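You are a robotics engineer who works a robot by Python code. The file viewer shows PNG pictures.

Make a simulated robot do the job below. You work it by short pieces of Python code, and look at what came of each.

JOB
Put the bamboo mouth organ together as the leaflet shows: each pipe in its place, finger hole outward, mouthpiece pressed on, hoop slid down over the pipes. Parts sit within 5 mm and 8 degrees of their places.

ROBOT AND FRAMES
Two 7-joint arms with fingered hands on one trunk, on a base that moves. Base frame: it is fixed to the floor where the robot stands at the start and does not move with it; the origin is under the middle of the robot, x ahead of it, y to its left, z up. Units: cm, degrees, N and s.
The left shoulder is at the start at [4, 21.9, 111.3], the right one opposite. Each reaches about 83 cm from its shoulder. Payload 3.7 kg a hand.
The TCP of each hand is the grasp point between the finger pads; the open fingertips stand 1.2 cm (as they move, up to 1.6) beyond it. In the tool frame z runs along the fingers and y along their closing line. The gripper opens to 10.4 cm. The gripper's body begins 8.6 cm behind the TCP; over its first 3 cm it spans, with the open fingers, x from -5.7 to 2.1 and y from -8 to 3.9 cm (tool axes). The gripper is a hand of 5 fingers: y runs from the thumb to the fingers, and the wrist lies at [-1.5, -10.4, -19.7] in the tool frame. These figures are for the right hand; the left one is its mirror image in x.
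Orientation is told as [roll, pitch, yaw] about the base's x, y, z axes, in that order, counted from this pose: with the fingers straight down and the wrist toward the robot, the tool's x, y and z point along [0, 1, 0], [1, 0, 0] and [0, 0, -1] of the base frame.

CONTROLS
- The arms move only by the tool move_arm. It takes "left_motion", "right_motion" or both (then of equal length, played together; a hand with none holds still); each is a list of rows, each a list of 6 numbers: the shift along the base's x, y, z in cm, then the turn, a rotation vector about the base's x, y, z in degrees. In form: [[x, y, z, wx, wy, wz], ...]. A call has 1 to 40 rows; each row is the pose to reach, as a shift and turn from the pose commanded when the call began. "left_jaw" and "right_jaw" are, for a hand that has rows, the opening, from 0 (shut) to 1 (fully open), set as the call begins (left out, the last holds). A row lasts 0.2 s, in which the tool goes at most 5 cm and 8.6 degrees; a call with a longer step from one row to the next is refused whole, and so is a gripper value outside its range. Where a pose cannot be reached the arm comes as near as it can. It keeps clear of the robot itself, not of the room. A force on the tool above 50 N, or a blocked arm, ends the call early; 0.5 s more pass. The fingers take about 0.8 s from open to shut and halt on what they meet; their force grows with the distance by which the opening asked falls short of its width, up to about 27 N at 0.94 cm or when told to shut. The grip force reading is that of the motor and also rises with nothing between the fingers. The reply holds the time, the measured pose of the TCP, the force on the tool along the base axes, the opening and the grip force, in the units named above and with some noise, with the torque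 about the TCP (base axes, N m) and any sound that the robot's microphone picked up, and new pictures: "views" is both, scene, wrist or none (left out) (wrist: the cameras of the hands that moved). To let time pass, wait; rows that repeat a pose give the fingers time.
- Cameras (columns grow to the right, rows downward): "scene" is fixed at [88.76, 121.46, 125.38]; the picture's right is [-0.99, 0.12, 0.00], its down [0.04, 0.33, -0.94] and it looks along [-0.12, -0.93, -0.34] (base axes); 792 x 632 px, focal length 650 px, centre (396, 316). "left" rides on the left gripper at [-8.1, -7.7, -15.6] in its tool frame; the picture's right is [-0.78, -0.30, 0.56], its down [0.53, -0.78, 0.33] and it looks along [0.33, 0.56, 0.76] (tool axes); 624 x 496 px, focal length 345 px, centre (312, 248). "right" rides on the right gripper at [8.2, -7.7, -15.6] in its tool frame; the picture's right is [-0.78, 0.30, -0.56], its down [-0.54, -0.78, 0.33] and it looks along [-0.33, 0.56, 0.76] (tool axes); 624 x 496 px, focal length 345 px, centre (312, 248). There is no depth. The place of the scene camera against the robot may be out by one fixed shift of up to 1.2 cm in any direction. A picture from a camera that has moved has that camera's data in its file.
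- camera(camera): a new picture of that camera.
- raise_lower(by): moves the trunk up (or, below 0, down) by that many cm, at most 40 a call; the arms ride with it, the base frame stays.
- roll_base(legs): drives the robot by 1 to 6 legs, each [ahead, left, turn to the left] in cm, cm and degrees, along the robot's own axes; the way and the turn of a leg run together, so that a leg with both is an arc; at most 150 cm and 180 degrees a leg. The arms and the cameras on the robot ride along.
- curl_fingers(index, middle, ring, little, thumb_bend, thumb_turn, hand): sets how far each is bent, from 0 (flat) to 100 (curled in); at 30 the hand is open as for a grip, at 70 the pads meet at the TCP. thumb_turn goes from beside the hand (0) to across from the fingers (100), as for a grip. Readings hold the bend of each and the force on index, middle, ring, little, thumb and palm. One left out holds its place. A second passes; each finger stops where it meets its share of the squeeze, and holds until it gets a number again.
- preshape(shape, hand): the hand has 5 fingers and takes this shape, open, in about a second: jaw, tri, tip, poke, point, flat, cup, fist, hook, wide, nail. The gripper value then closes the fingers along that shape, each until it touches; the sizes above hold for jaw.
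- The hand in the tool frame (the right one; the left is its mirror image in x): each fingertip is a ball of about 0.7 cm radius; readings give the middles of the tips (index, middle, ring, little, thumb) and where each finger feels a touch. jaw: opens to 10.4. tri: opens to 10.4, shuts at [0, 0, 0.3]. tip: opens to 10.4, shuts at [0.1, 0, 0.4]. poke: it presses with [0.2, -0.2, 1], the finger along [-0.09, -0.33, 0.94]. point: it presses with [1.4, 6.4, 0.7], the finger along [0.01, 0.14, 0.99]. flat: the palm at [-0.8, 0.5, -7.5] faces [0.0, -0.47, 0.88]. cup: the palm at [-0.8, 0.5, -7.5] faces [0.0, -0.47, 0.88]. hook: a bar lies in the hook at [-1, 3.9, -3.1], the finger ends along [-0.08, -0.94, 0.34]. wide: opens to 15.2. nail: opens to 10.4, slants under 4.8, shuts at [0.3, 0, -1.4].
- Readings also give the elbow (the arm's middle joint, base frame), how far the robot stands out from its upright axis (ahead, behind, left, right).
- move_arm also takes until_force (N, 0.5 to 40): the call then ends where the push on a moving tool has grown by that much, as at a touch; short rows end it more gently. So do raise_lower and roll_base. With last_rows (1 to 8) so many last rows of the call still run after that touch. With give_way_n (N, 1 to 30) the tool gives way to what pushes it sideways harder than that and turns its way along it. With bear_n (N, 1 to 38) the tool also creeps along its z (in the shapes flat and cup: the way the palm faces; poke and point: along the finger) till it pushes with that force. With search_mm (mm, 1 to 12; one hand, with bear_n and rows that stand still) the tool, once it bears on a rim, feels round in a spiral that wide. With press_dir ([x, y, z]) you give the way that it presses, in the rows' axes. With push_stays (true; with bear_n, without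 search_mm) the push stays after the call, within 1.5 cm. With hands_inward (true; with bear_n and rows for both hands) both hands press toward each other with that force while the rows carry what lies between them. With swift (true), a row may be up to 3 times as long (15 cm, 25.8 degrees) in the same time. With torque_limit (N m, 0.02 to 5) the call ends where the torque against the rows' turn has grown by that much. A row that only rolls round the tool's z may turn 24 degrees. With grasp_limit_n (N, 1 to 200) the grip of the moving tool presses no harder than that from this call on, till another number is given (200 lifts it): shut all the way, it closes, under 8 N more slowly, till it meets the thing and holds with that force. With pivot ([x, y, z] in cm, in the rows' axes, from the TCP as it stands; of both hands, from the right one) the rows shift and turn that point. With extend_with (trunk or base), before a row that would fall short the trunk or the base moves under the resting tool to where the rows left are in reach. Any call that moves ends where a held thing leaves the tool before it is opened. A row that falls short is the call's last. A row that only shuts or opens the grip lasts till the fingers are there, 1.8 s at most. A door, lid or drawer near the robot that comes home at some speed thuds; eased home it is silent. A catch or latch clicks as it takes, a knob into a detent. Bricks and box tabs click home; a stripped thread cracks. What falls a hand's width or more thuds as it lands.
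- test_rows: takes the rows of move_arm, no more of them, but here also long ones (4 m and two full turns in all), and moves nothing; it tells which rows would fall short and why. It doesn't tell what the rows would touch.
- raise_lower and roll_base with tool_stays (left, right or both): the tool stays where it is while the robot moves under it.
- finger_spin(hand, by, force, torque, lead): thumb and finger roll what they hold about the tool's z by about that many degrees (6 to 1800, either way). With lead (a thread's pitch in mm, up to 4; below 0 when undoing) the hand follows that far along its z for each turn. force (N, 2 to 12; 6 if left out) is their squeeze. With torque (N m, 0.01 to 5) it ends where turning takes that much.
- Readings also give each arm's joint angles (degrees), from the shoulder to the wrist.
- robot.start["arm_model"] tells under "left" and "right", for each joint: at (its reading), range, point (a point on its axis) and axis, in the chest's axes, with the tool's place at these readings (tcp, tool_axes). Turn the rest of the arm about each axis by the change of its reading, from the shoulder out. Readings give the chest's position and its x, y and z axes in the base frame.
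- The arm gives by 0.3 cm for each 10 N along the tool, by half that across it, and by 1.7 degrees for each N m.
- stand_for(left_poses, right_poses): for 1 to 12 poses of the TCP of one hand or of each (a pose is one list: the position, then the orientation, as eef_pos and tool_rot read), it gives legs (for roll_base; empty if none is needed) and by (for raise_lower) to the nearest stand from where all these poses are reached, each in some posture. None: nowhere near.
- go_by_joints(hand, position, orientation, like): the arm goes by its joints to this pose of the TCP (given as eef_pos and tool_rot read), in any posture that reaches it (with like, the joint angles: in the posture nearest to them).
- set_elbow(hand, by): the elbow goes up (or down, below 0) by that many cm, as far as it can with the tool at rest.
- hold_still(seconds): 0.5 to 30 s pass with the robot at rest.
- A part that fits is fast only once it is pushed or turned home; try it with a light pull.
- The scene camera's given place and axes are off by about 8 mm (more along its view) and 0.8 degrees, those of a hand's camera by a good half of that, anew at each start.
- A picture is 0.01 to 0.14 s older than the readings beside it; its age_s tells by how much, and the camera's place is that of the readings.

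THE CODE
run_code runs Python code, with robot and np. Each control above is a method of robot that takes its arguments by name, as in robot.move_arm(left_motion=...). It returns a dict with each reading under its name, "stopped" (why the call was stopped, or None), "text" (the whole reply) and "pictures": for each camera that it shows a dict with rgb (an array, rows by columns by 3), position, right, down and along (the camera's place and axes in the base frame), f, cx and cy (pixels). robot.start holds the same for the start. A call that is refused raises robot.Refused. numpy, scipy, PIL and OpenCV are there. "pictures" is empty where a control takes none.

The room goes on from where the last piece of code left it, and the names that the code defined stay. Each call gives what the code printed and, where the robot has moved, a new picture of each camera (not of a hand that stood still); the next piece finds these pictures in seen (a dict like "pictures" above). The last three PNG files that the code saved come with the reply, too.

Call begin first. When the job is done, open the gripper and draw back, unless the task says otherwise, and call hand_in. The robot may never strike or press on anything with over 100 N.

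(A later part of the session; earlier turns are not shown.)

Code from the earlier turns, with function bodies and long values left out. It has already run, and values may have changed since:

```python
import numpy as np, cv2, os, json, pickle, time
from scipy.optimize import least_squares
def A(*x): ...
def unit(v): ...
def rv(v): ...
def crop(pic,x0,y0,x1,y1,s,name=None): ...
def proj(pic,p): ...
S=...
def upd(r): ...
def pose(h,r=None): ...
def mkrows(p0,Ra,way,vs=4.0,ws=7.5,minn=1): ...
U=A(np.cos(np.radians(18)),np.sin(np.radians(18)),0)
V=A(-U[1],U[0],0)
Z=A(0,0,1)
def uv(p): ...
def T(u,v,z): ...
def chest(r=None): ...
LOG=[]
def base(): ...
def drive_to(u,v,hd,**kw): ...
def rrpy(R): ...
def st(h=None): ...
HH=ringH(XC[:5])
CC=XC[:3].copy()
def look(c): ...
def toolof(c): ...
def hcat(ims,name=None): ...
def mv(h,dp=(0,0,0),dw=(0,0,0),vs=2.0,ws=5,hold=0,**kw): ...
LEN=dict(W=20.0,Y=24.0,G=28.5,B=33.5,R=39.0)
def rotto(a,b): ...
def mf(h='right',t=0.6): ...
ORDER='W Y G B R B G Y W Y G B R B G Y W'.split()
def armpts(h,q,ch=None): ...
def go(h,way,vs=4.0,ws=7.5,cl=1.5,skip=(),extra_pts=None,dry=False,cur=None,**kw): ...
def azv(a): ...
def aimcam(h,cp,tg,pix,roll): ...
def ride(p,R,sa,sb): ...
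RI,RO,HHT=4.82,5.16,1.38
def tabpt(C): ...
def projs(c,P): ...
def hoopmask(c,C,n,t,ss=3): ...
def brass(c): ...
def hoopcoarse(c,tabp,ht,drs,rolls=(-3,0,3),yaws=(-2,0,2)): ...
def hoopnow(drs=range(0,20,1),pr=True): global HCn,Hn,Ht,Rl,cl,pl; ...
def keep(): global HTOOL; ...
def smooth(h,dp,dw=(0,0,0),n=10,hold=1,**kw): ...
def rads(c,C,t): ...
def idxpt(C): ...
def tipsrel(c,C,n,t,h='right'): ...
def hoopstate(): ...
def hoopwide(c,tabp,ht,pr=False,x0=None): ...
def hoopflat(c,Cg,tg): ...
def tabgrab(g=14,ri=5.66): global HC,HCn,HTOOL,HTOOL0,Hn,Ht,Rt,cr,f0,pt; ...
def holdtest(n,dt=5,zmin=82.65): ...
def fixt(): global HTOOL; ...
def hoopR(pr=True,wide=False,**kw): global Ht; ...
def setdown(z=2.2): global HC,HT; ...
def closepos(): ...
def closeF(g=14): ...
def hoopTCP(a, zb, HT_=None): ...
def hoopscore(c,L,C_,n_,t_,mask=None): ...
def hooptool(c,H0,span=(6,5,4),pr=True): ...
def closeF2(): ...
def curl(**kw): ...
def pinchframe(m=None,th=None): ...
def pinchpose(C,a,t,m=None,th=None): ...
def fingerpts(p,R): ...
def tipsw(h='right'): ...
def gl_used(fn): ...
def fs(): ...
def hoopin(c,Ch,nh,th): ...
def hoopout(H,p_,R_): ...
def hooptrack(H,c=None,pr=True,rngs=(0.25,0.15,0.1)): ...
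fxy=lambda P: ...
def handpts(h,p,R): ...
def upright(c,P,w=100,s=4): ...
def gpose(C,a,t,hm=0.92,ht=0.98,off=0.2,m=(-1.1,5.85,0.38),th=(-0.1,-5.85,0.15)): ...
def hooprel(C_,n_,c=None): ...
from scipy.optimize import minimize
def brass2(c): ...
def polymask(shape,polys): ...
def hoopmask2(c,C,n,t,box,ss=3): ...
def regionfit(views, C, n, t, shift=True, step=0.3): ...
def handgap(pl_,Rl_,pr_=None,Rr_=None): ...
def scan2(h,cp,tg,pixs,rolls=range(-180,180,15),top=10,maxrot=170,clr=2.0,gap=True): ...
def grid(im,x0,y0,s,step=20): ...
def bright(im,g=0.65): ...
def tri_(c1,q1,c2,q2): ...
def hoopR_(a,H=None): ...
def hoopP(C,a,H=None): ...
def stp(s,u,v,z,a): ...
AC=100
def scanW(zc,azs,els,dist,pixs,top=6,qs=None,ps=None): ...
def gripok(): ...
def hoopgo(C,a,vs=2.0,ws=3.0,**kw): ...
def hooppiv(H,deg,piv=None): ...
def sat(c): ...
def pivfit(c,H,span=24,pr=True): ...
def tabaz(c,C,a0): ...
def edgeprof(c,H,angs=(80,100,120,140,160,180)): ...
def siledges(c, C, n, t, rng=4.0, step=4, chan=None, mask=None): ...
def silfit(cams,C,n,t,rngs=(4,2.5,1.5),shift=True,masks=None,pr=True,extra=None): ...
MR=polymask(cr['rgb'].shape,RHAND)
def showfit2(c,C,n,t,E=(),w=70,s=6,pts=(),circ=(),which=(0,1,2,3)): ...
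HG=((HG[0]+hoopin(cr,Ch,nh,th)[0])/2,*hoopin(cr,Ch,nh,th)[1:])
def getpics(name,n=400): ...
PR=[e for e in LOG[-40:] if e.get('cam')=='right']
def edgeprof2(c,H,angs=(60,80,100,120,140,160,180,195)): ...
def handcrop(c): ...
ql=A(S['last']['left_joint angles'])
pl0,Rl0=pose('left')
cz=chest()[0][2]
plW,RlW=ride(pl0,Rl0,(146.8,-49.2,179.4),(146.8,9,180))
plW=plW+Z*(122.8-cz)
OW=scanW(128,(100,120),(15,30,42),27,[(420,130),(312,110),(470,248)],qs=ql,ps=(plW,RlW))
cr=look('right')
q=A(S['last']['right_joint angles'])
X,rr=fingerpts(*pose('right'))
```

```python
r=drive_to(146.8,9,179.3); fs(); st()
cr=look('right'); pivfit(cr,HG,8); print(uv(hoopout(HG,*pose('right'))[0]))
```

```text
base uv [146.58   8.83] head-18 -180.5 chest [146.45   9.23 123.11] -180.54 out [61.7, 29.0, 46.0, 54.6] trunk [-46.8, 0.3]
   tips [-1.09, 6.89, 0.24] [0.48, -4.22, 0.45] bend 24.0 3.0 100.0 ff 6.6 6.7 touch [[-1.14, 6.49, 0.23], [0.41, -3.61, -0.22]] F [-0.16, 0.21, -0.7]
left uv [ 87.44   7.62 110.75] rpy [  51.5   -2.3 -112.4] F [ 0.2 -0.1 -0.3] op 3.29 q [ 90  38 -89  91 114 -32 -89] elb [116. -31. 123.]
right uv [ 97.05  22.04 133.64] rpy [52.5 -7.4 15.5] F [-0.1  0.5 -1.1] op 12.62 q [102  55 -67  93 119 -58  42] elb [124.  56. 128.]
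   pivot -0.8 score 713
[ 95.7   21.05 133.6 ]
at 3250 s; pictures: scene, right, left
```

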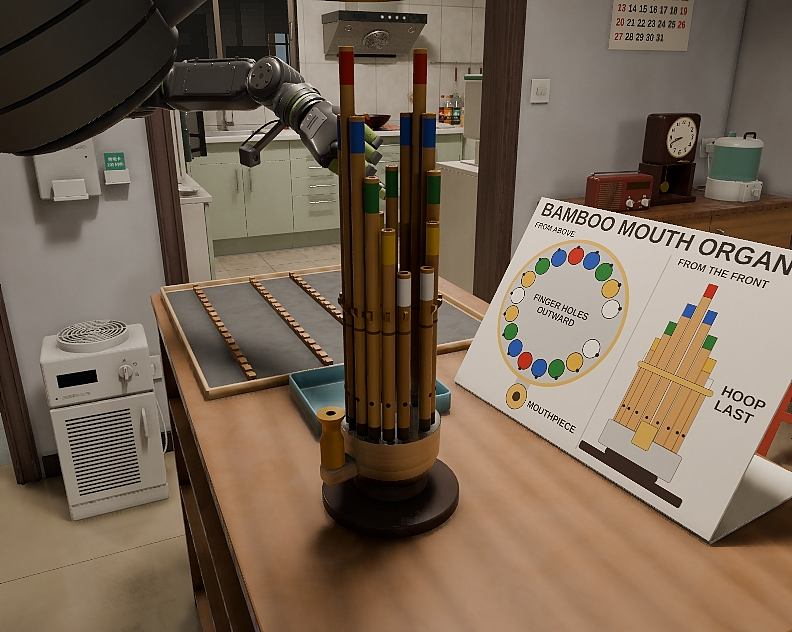

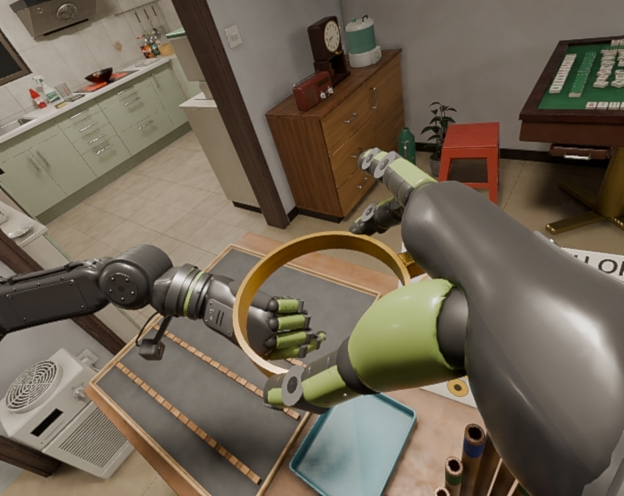

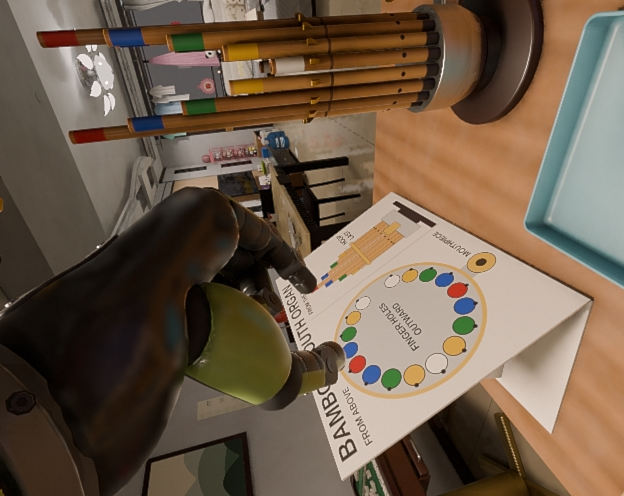

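```python
CZ=lambda z:CC*A(1,1,0)+Z*z
hoopgo(CZ(133),AC,vs=2.0); assert gripok()
hoopgo(CZ(130.4),AC,vs=1.0,cl=-5)
def leftat(z,a=120,el=28,dist=27,pix=(420,130),roll=-170,via=True):
    tg=CZ(z); pL,RL=aimcam('left',tg+dist*(np.cos(np.radians(el))*azv(a)+np.sin(np.radians(el))*Z),tg,pix,roll); p0_,Ra=pose('left')
    g=min(handgap(p_,R_) for p_,R_ in mkrows(p0_,Ra,[(pL,RL)],2,8)); 
    c_=min((np.linalg.norm((handpts('left',p_,R_)[0]-tg)[:,:2],axis=1)-handpts('left',p_,R_)[1]).min() for p_,R_ in mkrows(p0_,Ra,[(pL,RL)],2,8))
    print('left to',uv(pL).round(),'gap %.1f radius %.1f'%(g,c_)); assert g>2.5 and c_>7.5
    go('left',[(pL,RL)],vs=3,ws=6)
leftat(127.5); mf('right',0.5); fs()
cr=look('right'); cl=look('left')
TOPZ=lambda i:CC[2]+LEN[ORDER[i]]-3
print({i:round(TOPZ(i),2) for i in range(5)})
PT_=lambda i:HH[i]*A(1,1,0)+Z*TOPZ(i)
Ch,nh,th=hoopout(HG,*toolof(cr))
showfit2(cl,Ch,nh,th,(),110,4.5,circ=[(PT_(i),0.6) for i in range(17) if TOPZ(i)>116],which=(1,2)).save('/tmp/a.png'); showfit2(cr,Ch,nh,th,(),120,4,circ=[(PT_(i),0.6) for i in range(17)],which=(1,2)).save('/tmp/b.png')
```

```text
hoop at [ 97.65  32.58 133.16] q [ 98  67 -63  87 129 -69  26] elb [130.  59. 126.]
   tips [-1.09, 6.89, 0.24] [0.48, -4.22, 0.45] bend 24.0 3.0 100.0 ff 6.6 6.8 touch [[-1.14, 6.49, 0.21], [0.42, -3.53, -0.25]] F [-0.16, 0.21, -0.7]
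hoop at [ 97.59  32.71 130.45] q [ 94  69 -63  90 130 -66  24] elb [130.  60. 125.]
   tips [-1.09, 6.89, 0.24] [0.48, -4.22, 0.45] bend 24.0 3.0 100.0 ff 6.7 6.6 touch [[-1.18, 6.5, 0.2], [0.39, -3.62, -0.26]] F [-0.16, 0.21, -0.7]
left to [ 96.  18. 128.] gap 11.1 radius 12.4
   tips [-1.09, 6.89, 0.24] [0.48, -4.22, 0.45] bend 24.0 3.0 100.0 ff 6.7 6.7 touch [[-1.07, 6.46, 0.23], [0.41, -3.64, -0.21]] F [-0.03, -0.03, -0.92]
{0: np.float64(108.52), 1: np.float64(112.52), 2: np.float64(117.02), 3: np.float64(122.02), 4: np.float64(127.52)}
at 3258 s; pictures: scene, right, left, a.png, b.png
```

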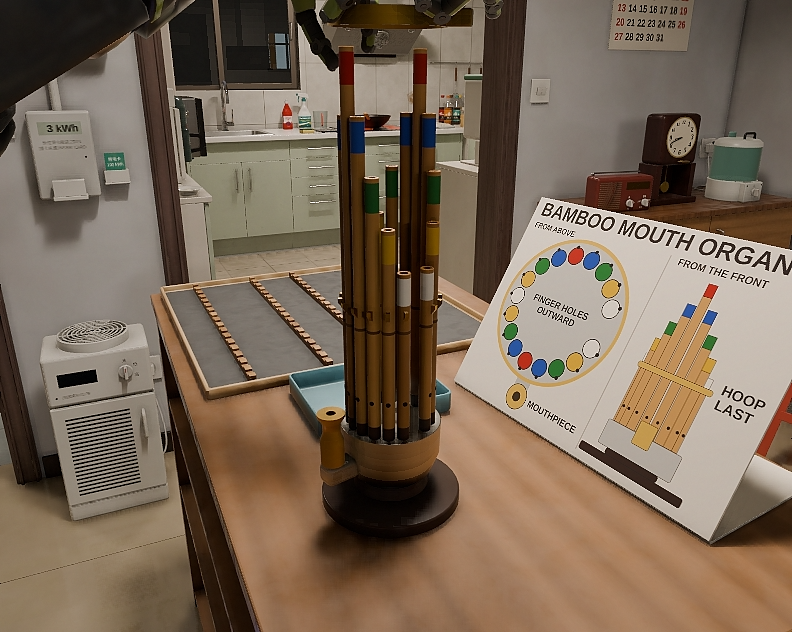

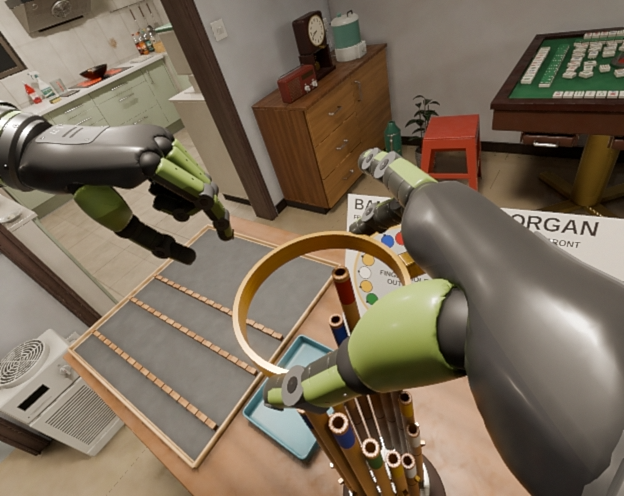

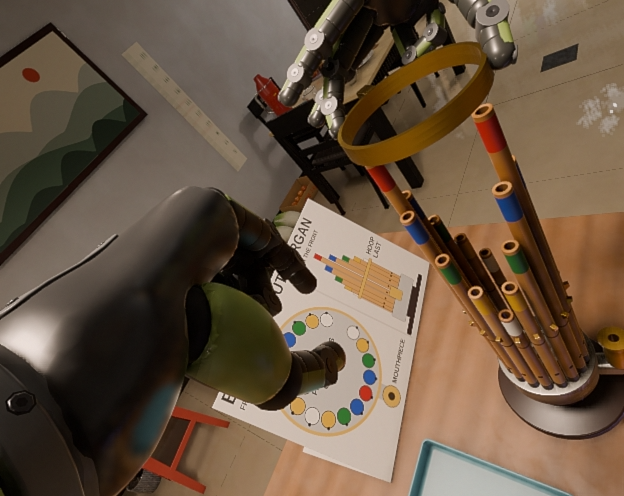

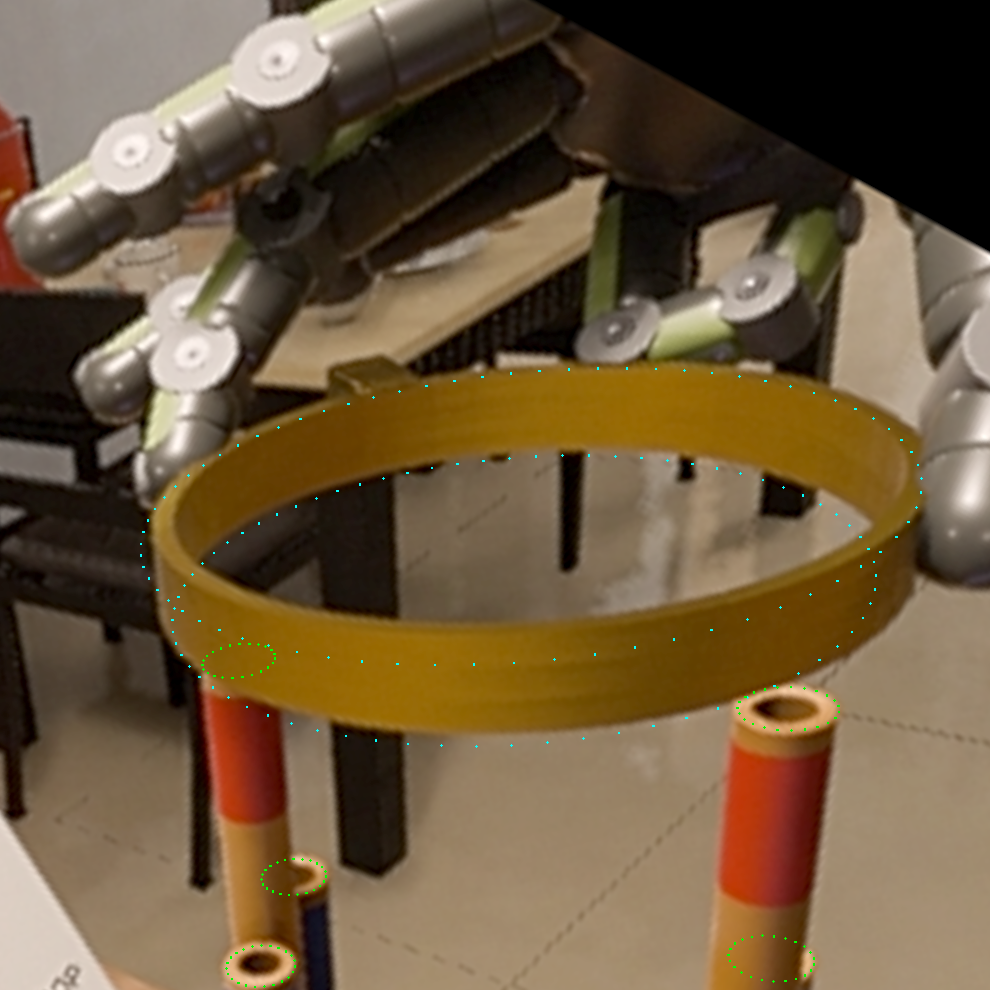

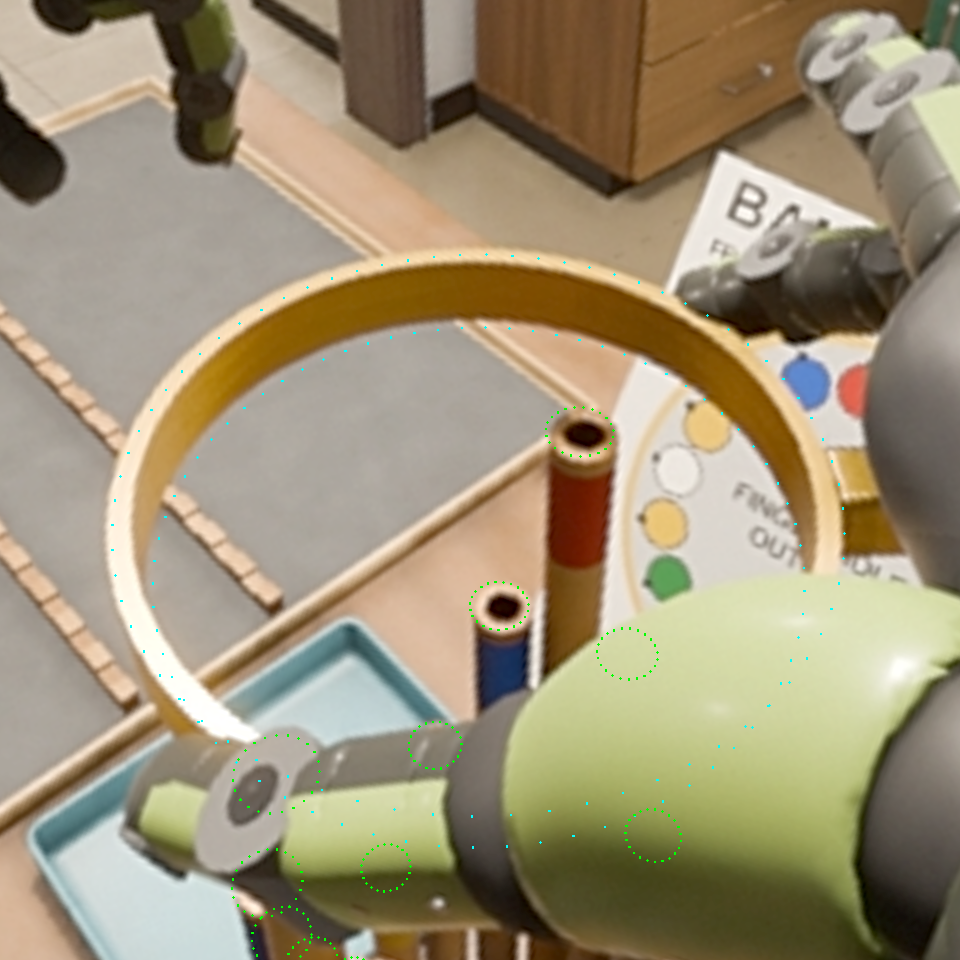

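```python
smp=lambda I,q:cv2.remap(I,(q[...,0]-0.5).astype(np.float32).reshape(1,-1) if q.ndim==2 else (q[...,0]-0.5).astype(np.float32),(q[...,1]-0.5).astype(np.float32).reshape(1,-1) if q.ndim==2 else (q[...,1]-0.5).astype(np.float32),cv2.INTER_CUBIC)
def hid_by_pipes(c,P):
    D_=P-c['position']; o=c['position']; hid=np.zeros(len(P),bool)
    for i in range(17):
        w=HH[i,:2]-o[:2]; s_=(D_[:,:2]@w)/(D_[:,:2]**2).sum(1); dd=np.linalg.norm(s_[:,None]*D_[:,:2]-w,axis=1); L_=np.linalg.norm(D_[:,:2],axis=1)
        half=np.sqrt(np.clip(0.8**2-dd**2,0,None))/L_; z1=o[2]+np.clip(s_+half,0,1)*D_[:,2]; z0=o[2]+np.clip(s_-half,0,1)*D_[:,2]
        hid|=(dd<0.8)&(s_<1)&(s_>0)&(np.minimum(z0,z1)<TOPZ(i)+0.2)
    return hid
def hoopedges(c,C,n,t,rng,mask=None,step=4):
    b=np.cross(n,t); L=np.sqrt(c['rgb'].astype(np.float32)+5); M=hoopmask(c,C,n,t,2).astype(np.float32); out=[]; above=(c['position']-C)@n>0
    a=np.arange(12,349,step); D_=lambda a_:np.cos(np.radians(a_))[:,None]*t+np.sin(np.radians(a_))[:,None]*b; ss=np.arange(-rng-1.5,rng+1.51,0.1)
    for r_,h_ in ((RO,0),(RI,0),(RO,-HHT),(RI,-HHT)):
        P_=C+h_*n+r_*D_(a); q=projs(c,P_); tg=projs(c,C+h_*n+r_*D_(a+1))-projs(c,C+h_*n+r_*D_(a-1)); tg/=np.linalg.norm(tg,axis=1)[:,None]; nn=np.c_[-tg[:,1],tg[:,0]]
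        sil=abs(smp(M,q-1.2*nn)[0]-smp(M,q+1.2*nn)[0])>0.85
        wid=abs(((projs(c,C+h_*n+(RO+RI-r_)*D_(a))-q)*nn).sum(1))
        ok=(sil|((h_==0)&above&(wid>3)&(rng<2.2)))&~hid_by_pipes(c,P_)&(q[:,0]>8)&(q[:,1]>8)&(q[:,0]<L.shape[1]-8)&(q[:,1]<L.shape[0]-8)
        for k in np.where(ok)[0]:
            if mask is not None and mask[int(q[k,1]),int(q[k,0])]: continue
            pts=q[k]+ss[None,:,None]*nn[k]+A(-1.2,0,1.2)[:,None,None]*tg[k]; pr=smp(L,pts).mean(0)
            g=np.linalg.norm(np.gradient(cv2.GaussianBlur(pr,(1,0),sigmaX=0.01,sigmaY=4),axis=0),axis=1)*10
            pk=[j for j in range(15,len(ss)-15) if g[j]>=g[j-1] and g[j]>g[j+1] and g[j]>0.45]
            if not pk: continue
            j=max(pk,key=lambda j:g[j]*np.exp(-0.5*(ss[j]/rng)**2)); out.append((r_,h_,q[k]+ss[j]*nn[k],nn[k],a[k]))
    return out
def efit(cams,C,n,t,rngs=(4,2.5,1.5,1.0),masks=None,pr=True,prior=None):
    for rng in rngs:
        E=[hoopedges(c,C,n,t,rng,masks[k] if masks else None) for k,c in enumerate(cams)]; b=np.cross(n,t)
        def mk(x):
            n2=unit(n+0.2*(x[3]*t+x[4]*b)); return C+x[0]*t+x[1]*b+x[2]*n,n2,unit(t-n2*(t@n2))
        AR=[(np.array([o[0] for o in e]),np.array([o[1] for o in e]),np.radians([o[4] for o in e]),np.array([o[2] for o in e]),np.array([o[3] for o in e])) for e in E]
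        def f(x):
            C2,n2,t2=mk(x); b2=np.cross(n2,t2)
            return np.concatenate([((projs(c,C2+h_[:,None]*n2+r_[:,None]*(np.cos(a)[:,None]*t2+np.sin(a)[:,None]*b2))-Q)*NN).sum(1)/0.45 for c,(r_,h_,a,Q,NN) in zip(cams,AR) if len(a)])
        so=least_squares(f,np.zeros(5),loss='cauchy'); C,n,t=mk(so.x)
    if pr: print('hoop top',uv(C),'bottom centre - axis',(uv(C-HHT*n)-uv(CC))[:2].round(2),'tilt uv',(uv(n)[:2]*57.3).round(1),'n',[len(e) for e in E],'inl %d'%(abs(so.fun)<1.5).sum())
    return C,n,t,E
def topfit(c,i,P=None):
    # centre of a pipe's top face from its dark bore, or None
    P=PT_(i) if P is None else P; g=c['rgb'].astype(np.float32); L=np.sqrt(g[...,0]+g[...,1]+10); a=np.radians(np.arange(0,360,15)); D_=np.cos(a)[:,None]*U+np.sin(a)[:,None]*V
    q0=proj(c,P)
    if not(10<q0[0]<614 and 10<q0[1]<486): return None
    def sc(x):
        P2=P+x[0]*U+x[1]*V; ring=smp(L,projs(c,P2+0.48*D_))[0]; bore=smp(L,projs(c,P2+0.2*D_))[0]; return np.mean(ring-bore),np.min(ring)-np.mean(bore)
    g_=max([(sc((x,y))[0],x,y) for x in np.arange(-0.4,0.41,0.1) for y in np.arange(-0.4,0.41,0.1)])
    so=minimize(lambda x:-sc(x)[0],g_[1:],method='Nelder-Mead',options=dict(initial_simplex=np.r_[[g_[1:]],A(g_[1:])+0.05*np.eye(2)],xatol=0.003,fatol=0.01)); s_=sc(so.x)
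    return (P+so.x[0]*U+so.x[1]*V,s_) if s_[0]>4 and s_[1]>1.5 and np.abs(so.x).max()<0.5 else None
def tops(c,pr=True):
    o={}
    for i in range(17):
        e=topfit(c,i)
        if e: o[i]=e[0]
    if pr: print(c['cam'],'tops-nominal',{i:(uv(P_)-uv(PT_(i)))[:2].round(2).tolist() for i,P_ in o.items()})
    return o
Tr=tops(cr); Tl=tops(cl)
Ch,nh,th,E_=efit([cr,cl],*hoopout(hooppiv(HG,2.5),*toolof(cr)),masks=[MR,None]); hooprel(Ch,nh,cr)
efit([cr],Ch,nh,th,rngs=(1.5,1),masks=[MR]); efit([cl],Ch,nh,th,rngs=(1.5,1))
showfit2(cl,Ch,nh,th,E_[1],100,5,circ=[(P_,0.6) for P_ in Tl.values()],which=(1,2)).save('/tmp/a.png'); showfit2(cr,Ch,nh,th,E_[0],110,4,circ=[(P_,0.6) for P_ in Tr.values()],which=(1,2)).save('/tmp/b.png')
```

```text
right tops-nominal {0: [0.05, 0.06], 1: [0.03, 0.02], 2: [0.05, 0.02], 3: [0.01, -0.0], 4: [0.43, 0.07], 11: [-0.03, 0.1], 12: [-0.01, 0.14], 15: [0.04, 0.11], 16: [0.09, 0.11]}
left tops-nominal {4: [-0.07, -0.06], 5: [-0.1, -0.04], 6: [-0.11, -0.03], 7: [-0.12, -0.03], 8: [-0.1, -0.04], 9: [-0.1, 0.0], 10: [-0.08, 0.01], 11: [-0.07, 0.04], 16: [-0.0, 0.01]}
hoop top [ 97.77  32.84 130.51] bottom centre - axis [0.09 0.04] tilt uv [-0.1  1.9] n [151, 191] inl 292
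   a=99.7 tips(fwd,lat,up) [[-0.39, 5.62, -0.3], [-0.39, -5.6, -0.57]] front up 1.9 finger side up 0.2
hoop top [ 97.71  32.68 130.36] bottom centre - axis [ 0.03 -0.11] tilt uv [0.2 1.8] n [160] inl 147
hoop top [ 97.73  32.89 130.49] bottom centre - axis [0.05 0.1 ] tilt uv [0.1 1.8] n [193] inl 177
at 3258 s; pictures: a.png, b.png
```

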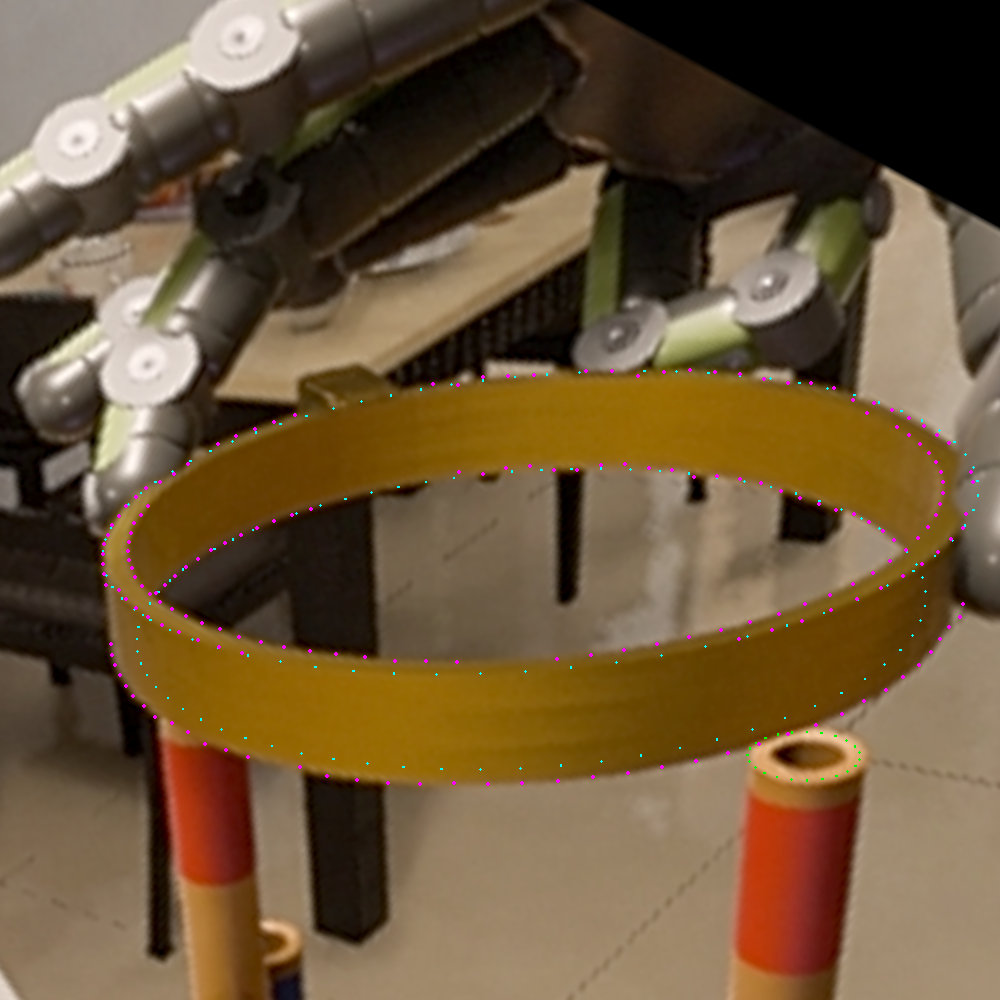

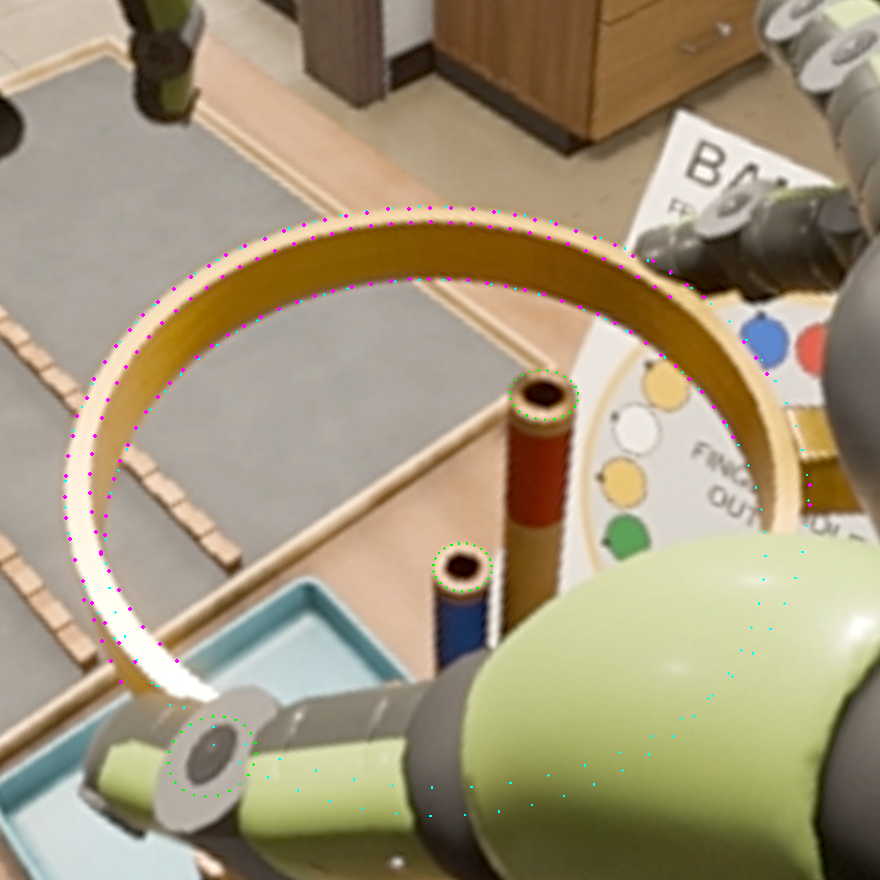

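```python
def occl_right(c,i):
    q=proj(c,PT_(i)); return c['cam']=='right' and 0<=q[1]<496 and 0<=q[0]<624 and MR[int(q[1]),int(q[0])] and not (q[1]>420 and q[0]<470)
def anchor(c,zref,pr=True):
    o={i:P_ for i,P_ in tops(c,False).items() if not occl_right(c,i) and not hid_by_pipes(c,(PT_(i)+Z*0.3+0.9*unit((c['position']-PT_(i))*A(1,1,0)))[None])[0]}
    if not o: print('   no tops in',c['cam']); return c,o
    d_=np.array([P_-PT_(i) for i,P_ in o.items()]); w=np.array([1/(1+((TOPZ(i)-zref)/7)**2) for i in o]); m=np.median(d_,0)
    for k in range(3): w2=w/(1+(np.linalg.norm(d_-m,axis=1)/0.12)**2); m=(d_*w2[:,None]).sum(0)/w2.sum()
    if pr: print('  ',c['cam'],'shift',uv(m)[:2].round(2),'resid',{i:uv(x-m)[:2].round(2).tolist() for i,x in zip(o,d_)})
    return dict(c,position=c['position']-m),{i:P_-m for i,P_ in o.items()}
def measure(save=True,pr=True,guess=None):
    global cr,cl,Ch,nh,th,HM,crs,cls
    cr=look('right'); cl=look('left'); H=guess or HM; z=hoopout(H,*toolof(cr))[0][2]-HHT
    crs,Tr=anchor(cr,z,pr); cls,Tl=anchor(cl,z,pr)
    C_,n_,t_=hoopout(H,*toolof(crs))
    Ch,nh,th,E=efit([crs,cls],C_,n_,t_,rngs=(3,2,1.5,1),masks=[MR,None])
    if pr: efit([crs],Ch,nh,th,rngs=(1.5,1),masks=[MR]); efit([cls],Ch,nh,th,rngs=(1.5,1))
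    HM=hoopin(crs,Ch,nh,th); hooprel(Ch,nh,crs)
    if save: hcat([showfit2(cls,Ch,nh,th,E[1],100,4,circ=[(P_,0.6) for P_ in Tl.values()],which=(2,)),showfit2(crs,Ch,nh,th,E[0],100,4,circ=[(P_,0.6) for P_ in Tr.values()],which=(2,))],'/tmp/a.png')
    return Ch-HHT*nh,nh
def correct(dz=0,off=(0,0),gain=1.0,level=True,n=None,**kw):
    B_=Ch-HHT*nh; tgt=CZ(B_[2]+dz)+off[0]*U+off[1]*V; w=rotto(nh,Z)*(1 if level else 0); pt_=toolof(crs)[0]
    dp=(tgt-B_)*A(gain,gain,1)+(rv(w)@(pt_-B_)-(pt_-B_)); n=n or max(2,int(np.ceil(np.linalg.norm(dp)/0.4)))
    r=smooth('right',dp,w,n=n,hold=3,**kw); print('moved',uv(dp),w.round(1),'F',r.get('right_mean force'),r['right_finger forces']); return r
HM=hoopin(cr,Ch,nh,th); B_,n_=measure(False)
correct(dz=128.1-B_[2]); B_,n_=measure()
```

```text
right shift [0.   0.09] resid {0: [0.05, -0.03], 1: [0.03, -0.07], 2: [0.05, -0.07], 3: [-0.0, -0.07], 11: [-0.04, 0.02], 12: [-0.01, 0.05], 16: [0.1, 0.02]}
   left shift [-0.08 -0.02] resid {4: [0.02, -0.03], 5: [-0.02, -0.02], 6: [-0.03, -0.01], 7: [-0.04, 0.0], 8: [-0.02, -0.02], 9: [-0.02, 0.03], 10: [0.0, 0.03], 11: [0.01, 0.06], 16: [0.08, 0.04]}
hoop top [ 97.87  32.82 130.54] bottom centre - axis [0.18 0.03] tilt uv [0.2 2. ] n [142, 194] inl 268
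hoop top [ 97.75  32.65 130.36] bottom centre - axis [ 0.06 -0.16] tilt uv [0.3 2.4] n [144] inl 127
hoop top [ 97.81  32.92 130.49] bottom centre - axis [0.13 0.13] tilt uv [0.2 1.7] n [195] inl 179
   a=99.7 tips(fwd,lat,up) [[-0.34, 5.72, -0.36], [-0.34, -5.5, -0.57]] front up 2.0 finger side up 0.5
moved [-0.19 -0.07 -1.03] [ 2.   0.4 -0. ] F [-0.1, -0.22, -0.71] [0.0, 6.7, 0.0, 0.1, 6.6, 0.0]
   right shift [0.1  0.07] resid {0: [0.05, -0.02], 1: [0.05, -0.04], 2: [0.02, -0.08], 10: [-0.05, -0.01], 11: [-0.03, 0.0], 12: [0.0, 0.02], 16: [0.09, 0.01]}
   left shift [-0.1   0.03] resid {5: [-0.03, -0.06], 6: [-0.03, -0.06], 7: [-0.05, -0.04], 8: [-0.02, -0.05], 9: [-0.02, -0.02], 10: [-0.0, -0.0], 11: [0.0, 0.01], 12: [0.02, 0.05], 15: [0.05, 0.01], 16: [0.06, 0.03]}
hoop top [ 97.64  32.68 129.48] bottom centre - axis [-0.03 -0.06] tilt uv [-0.2 -0.1] n [142, 200] inl 281
hoop top [ 97.59  32.59 129.33] bottom centre - axis [-0.09 -0.17] tilt uv [0.3 0.9] n [146] inl 129
hoop top [ 97.63  32.72 129.45] bottom centre - axis [-0.05 -0.02] tilt uv [-0.3 -0.3] n [201] inl 180
   a=99.8 tips(fwd,lat,up) [[-0.36, 5.7, -0.34], [-0.36, -5.52, -0.57]] front up -0.1 finger side up -0.2
at 3259 s; pictures: scene, right, a.png
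```

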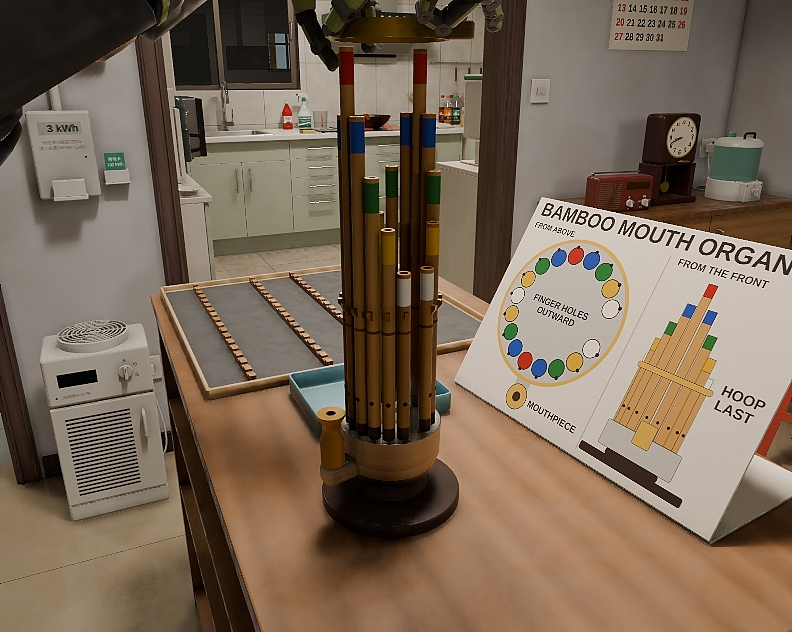

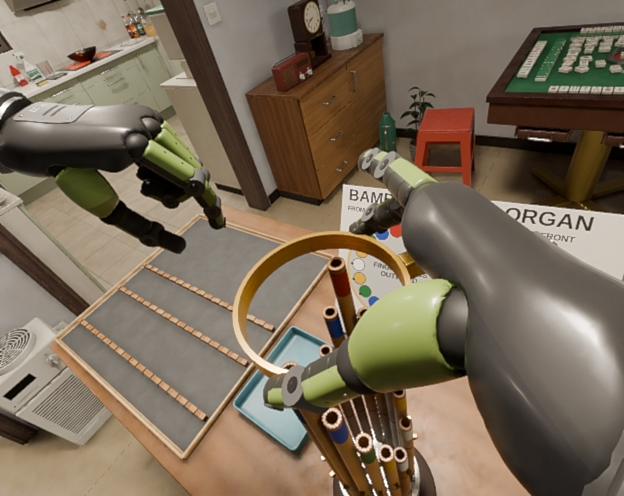

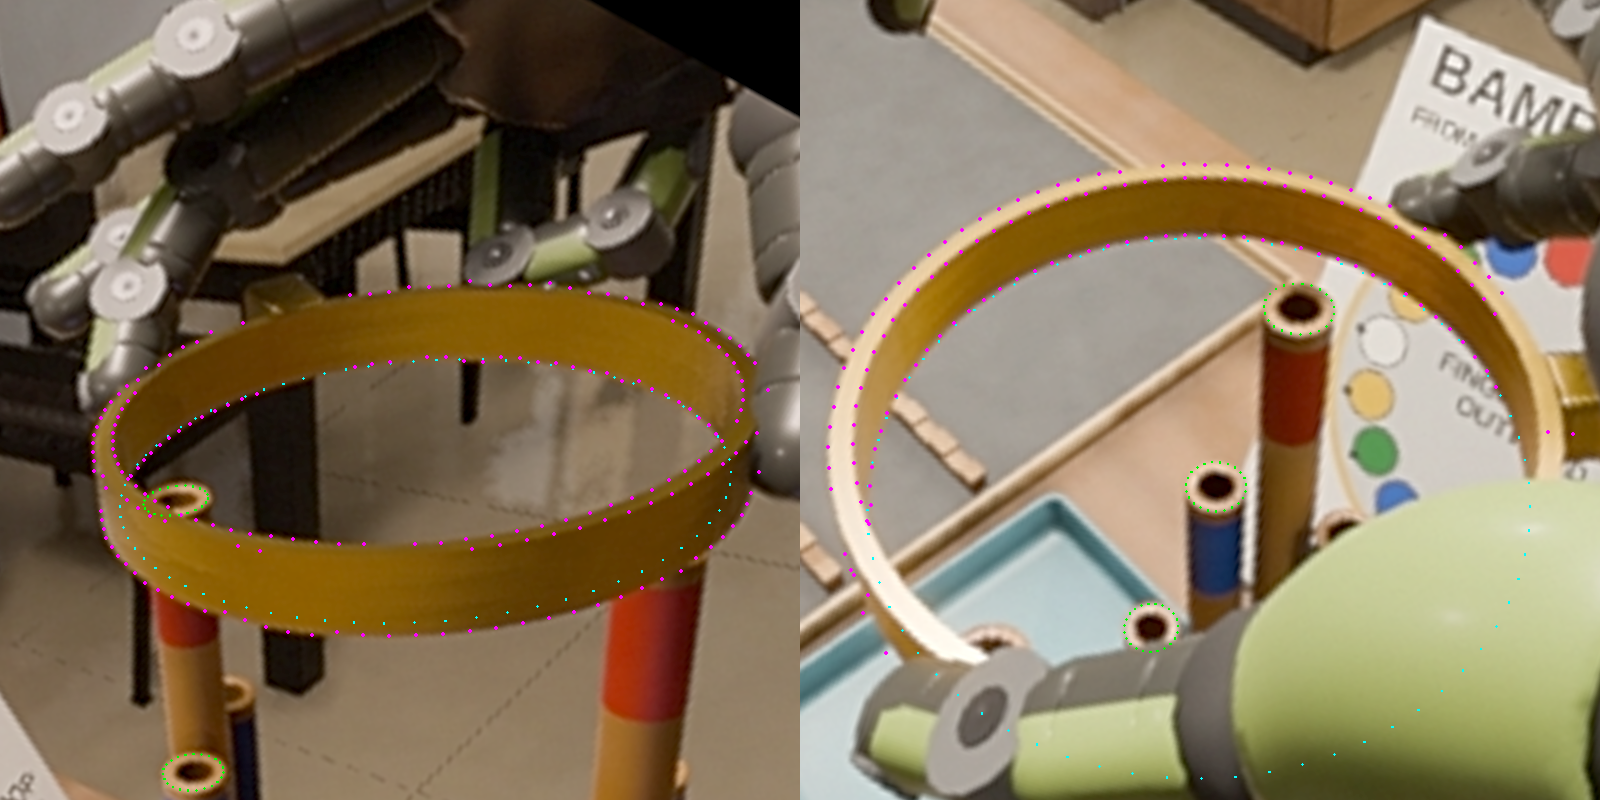

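```python
def down(dz,vs=0.12,uf=1.5,dxy=(0,0)):
    r=mv('right',-Z*dz+dxy[0]*U+dxy[1]*V,vs=vs,until_force=uf); F_=mf('right',0.6); print('down',dz,'F',F_,'ff',S['last']['right_finger forces'],'z',round(uv(pose('right')[0])[2],2)); return r['stopped'],F_
s_,F_=down(0.7,dxy=(0.02,0.02))
if not s_ and F_[2]<-0.2: s_,F_=down(0.6)
B_,n_=measure()
```

```text
down 0.7 F [ 0.02  0.01 -0.8 ] ff [0.0, 6.7, 0.0, 0.0, 6.6, 0.0] z 128.64
down 0.6 F [ 0.23 -0.13 -0.24] ff [0.1, 6.7, 0.0, 0.0, 6.6, 0.1] z 128.03
   right shift [0.02 0.  ] resid {0: [0.07, -0.05], 1: [0.06, -0.07], 2: [0.04, -0.1], 4: [-0.03, -0.07], 10: [-0.03, 0.0], 11: [-0.02, 0.02], 12: [0.0, 0.06], 13: [0.04, 0.04]}
   left shift [-0.09  0.  ] resid {4: [-0.02, -0.03], 5: [-0.02, -0.05], 6: [-0.03, -0.03], 7: [-0.03, -0.03], 8: [-0.01, -0.04], 9: [-0.01, -0.0], 10: [0.0, 0.02], 11: [0.01, 0.03], 12: [0.03, 0.05], 15: [0.06, 0.02], 16: [0.05, 0.03]}
hoop top [ 97.65  32.9  128.18] bottom centre - axis [-0.02  0.15] tilt uv [-0.2 -0. ] n [134, 194] inl 260
hoop top [ 97.53  32.74 128.02] bottom centre - axis [-0.14 -0.01] tilt uv [-0.4  0.3] n [149] inl 134
hoop top [ 97.62  32.95 128.15] bottom centre - axis [-0.05  0.21] tilt uv [-0.2 -0.3] n [197] inl 174
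   a=99.7 tips(fwd,lat,up) [[-0.38, 5.69, -0.33], [-0.38, -5.53, -0.54]] front up 0.0 finger side up -0.2
at 3263 s; pictures: scene, right, a.png
```

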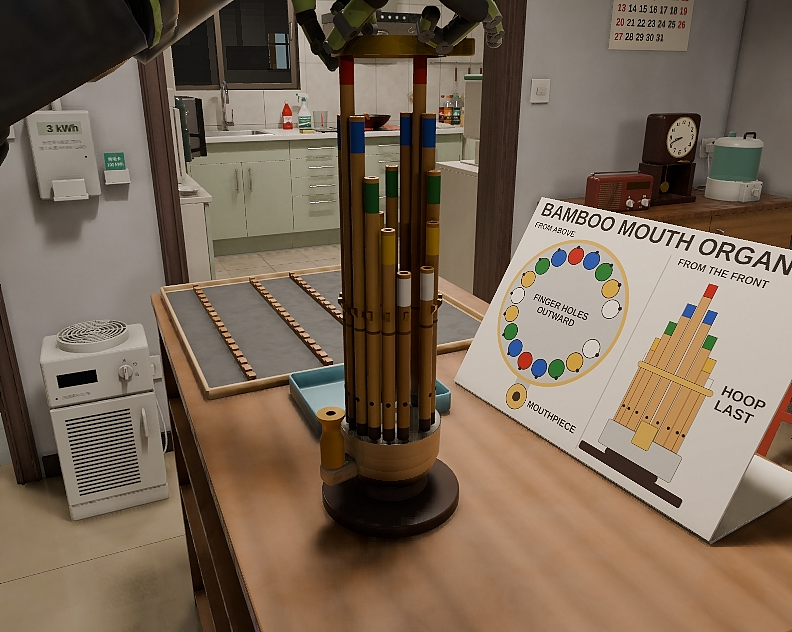

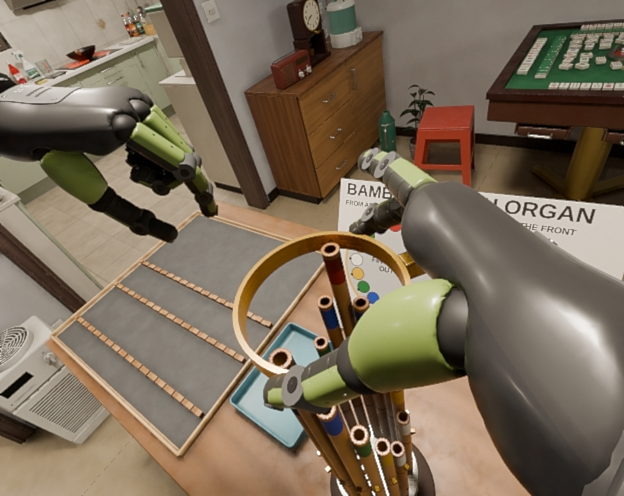

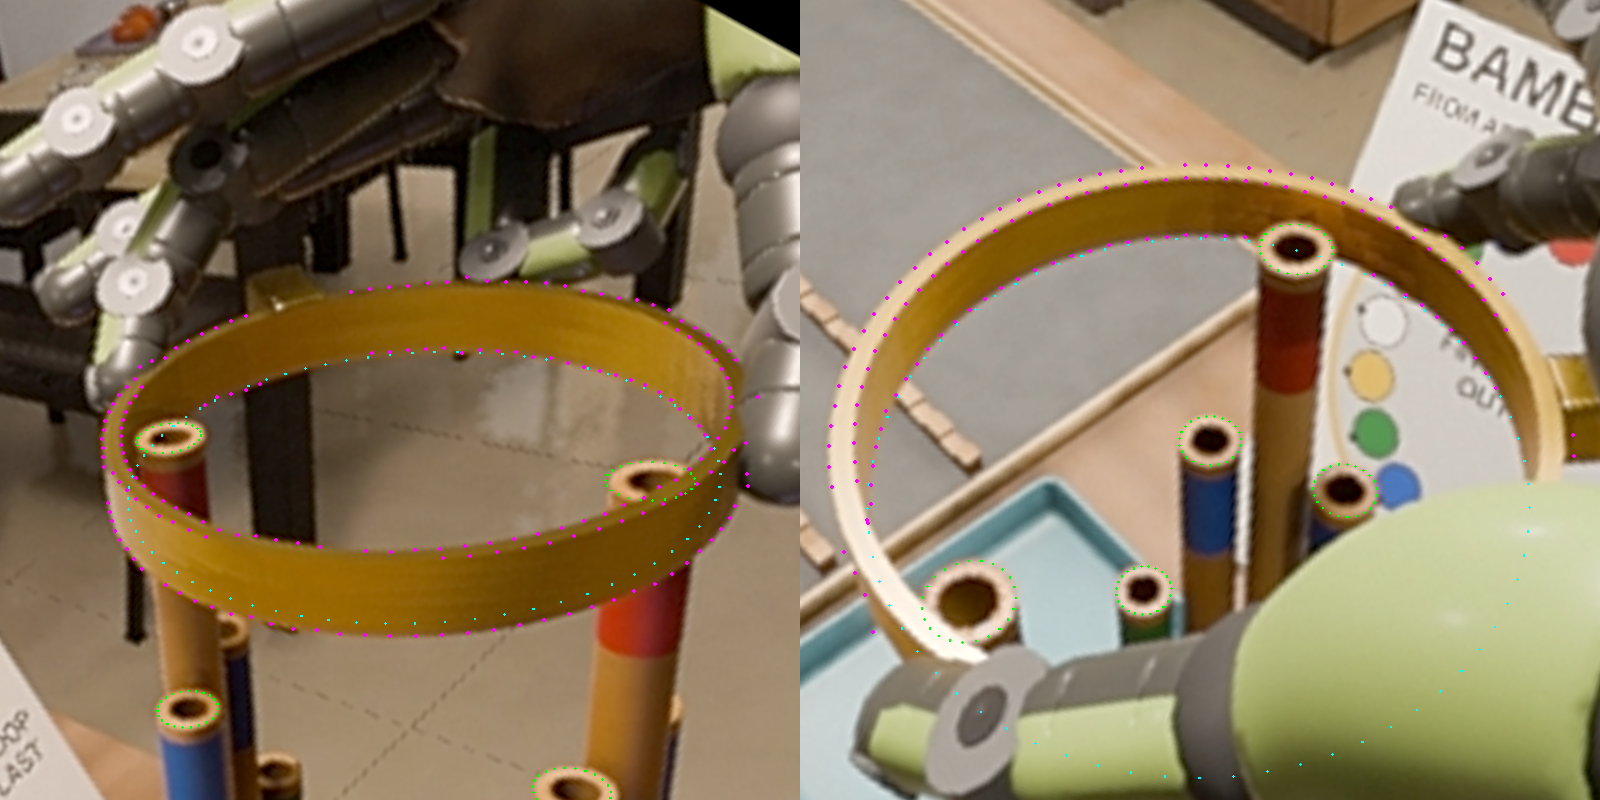

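```python
correct(dz=123.6-B_[2],until_force=2.0,n=12); B_,n_=measure(False,False)
correct(dz=122.55-B_[2],until_force=2.0,n=6); B_,n_=measure()
```

```text
moved [ 0.03 -0.15 -3.21] [-0.1  0.2  0. ] F [-0.01, -0.09, -0.24] [0.0, 6.7, 0.0, 0.0, 6.6, 0.0]
hoop top [ 97.65  32.75 124.98] bottom centre - axis [-0.03 -0.  ] tilt uv [0.  0.1] n [127, 166] inl 248
   a=99.7 tips(fwd,lat,up) [[-0.36, 5.67, -0.34], [-0.36, -5.55, -0.53]] front up 0.1 finger side up 0.1
moved [ 0.02  0.   -1.05] [ 0.1  0.  -0. ] F [-0.26, -0.04, -0.55] [0.0, 6.7, 0.0, 0.1, 6.6, 0.0]
   right shift [-0.02 -0.05] resid {0: [0.08, 0.0], 1: [0.05, -0.05], 4: [-0.01, -0.11], 10: [-0.03, 0.0], 11: [-0.02, 0.01], 12: [0.0, 0.02], 13: [0.02, 0.03]}
   left shift [-0.08  0.02] resid {4: [-0.01, -0.05], 6: [-0.05, -0.06], 7: [-0.05, -0.04], 8: [-0.03, -0.06], 9: [-0.02, -0.03], 10: [-0.01, 0.01], 11: [0.06, 0.09], 12: [0.01, 0.03], 15: [0.04, 0.03], 16: [0.05, 0.01]}
hoop top [ 97.65  32.68 123.98] bottom centre - axis [-0.03 -0.06] tilt uv [ 0.1 -0. ] n [127, 166] inl 238
hoop top [ 97.58  32.56 123.87] bottom centre - axis [-0.1  -0.19] tilt uv [ 0.  -0.1] n [135] inl 118
hoop top [ 97.58  32.82 123.86] bottom centre - axis [-0.1   0.08] tilt uv [ 0.2 -0.4] n [165] inl 152
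   a=99.8 tips(fwd,lat,up) [[-0.41, 5.63, -0.27], [-0.41, -5.59, -0.48]] front up -0.0 finger side up 0.1
at 3268 s; pictures: scene, right, a.png
```

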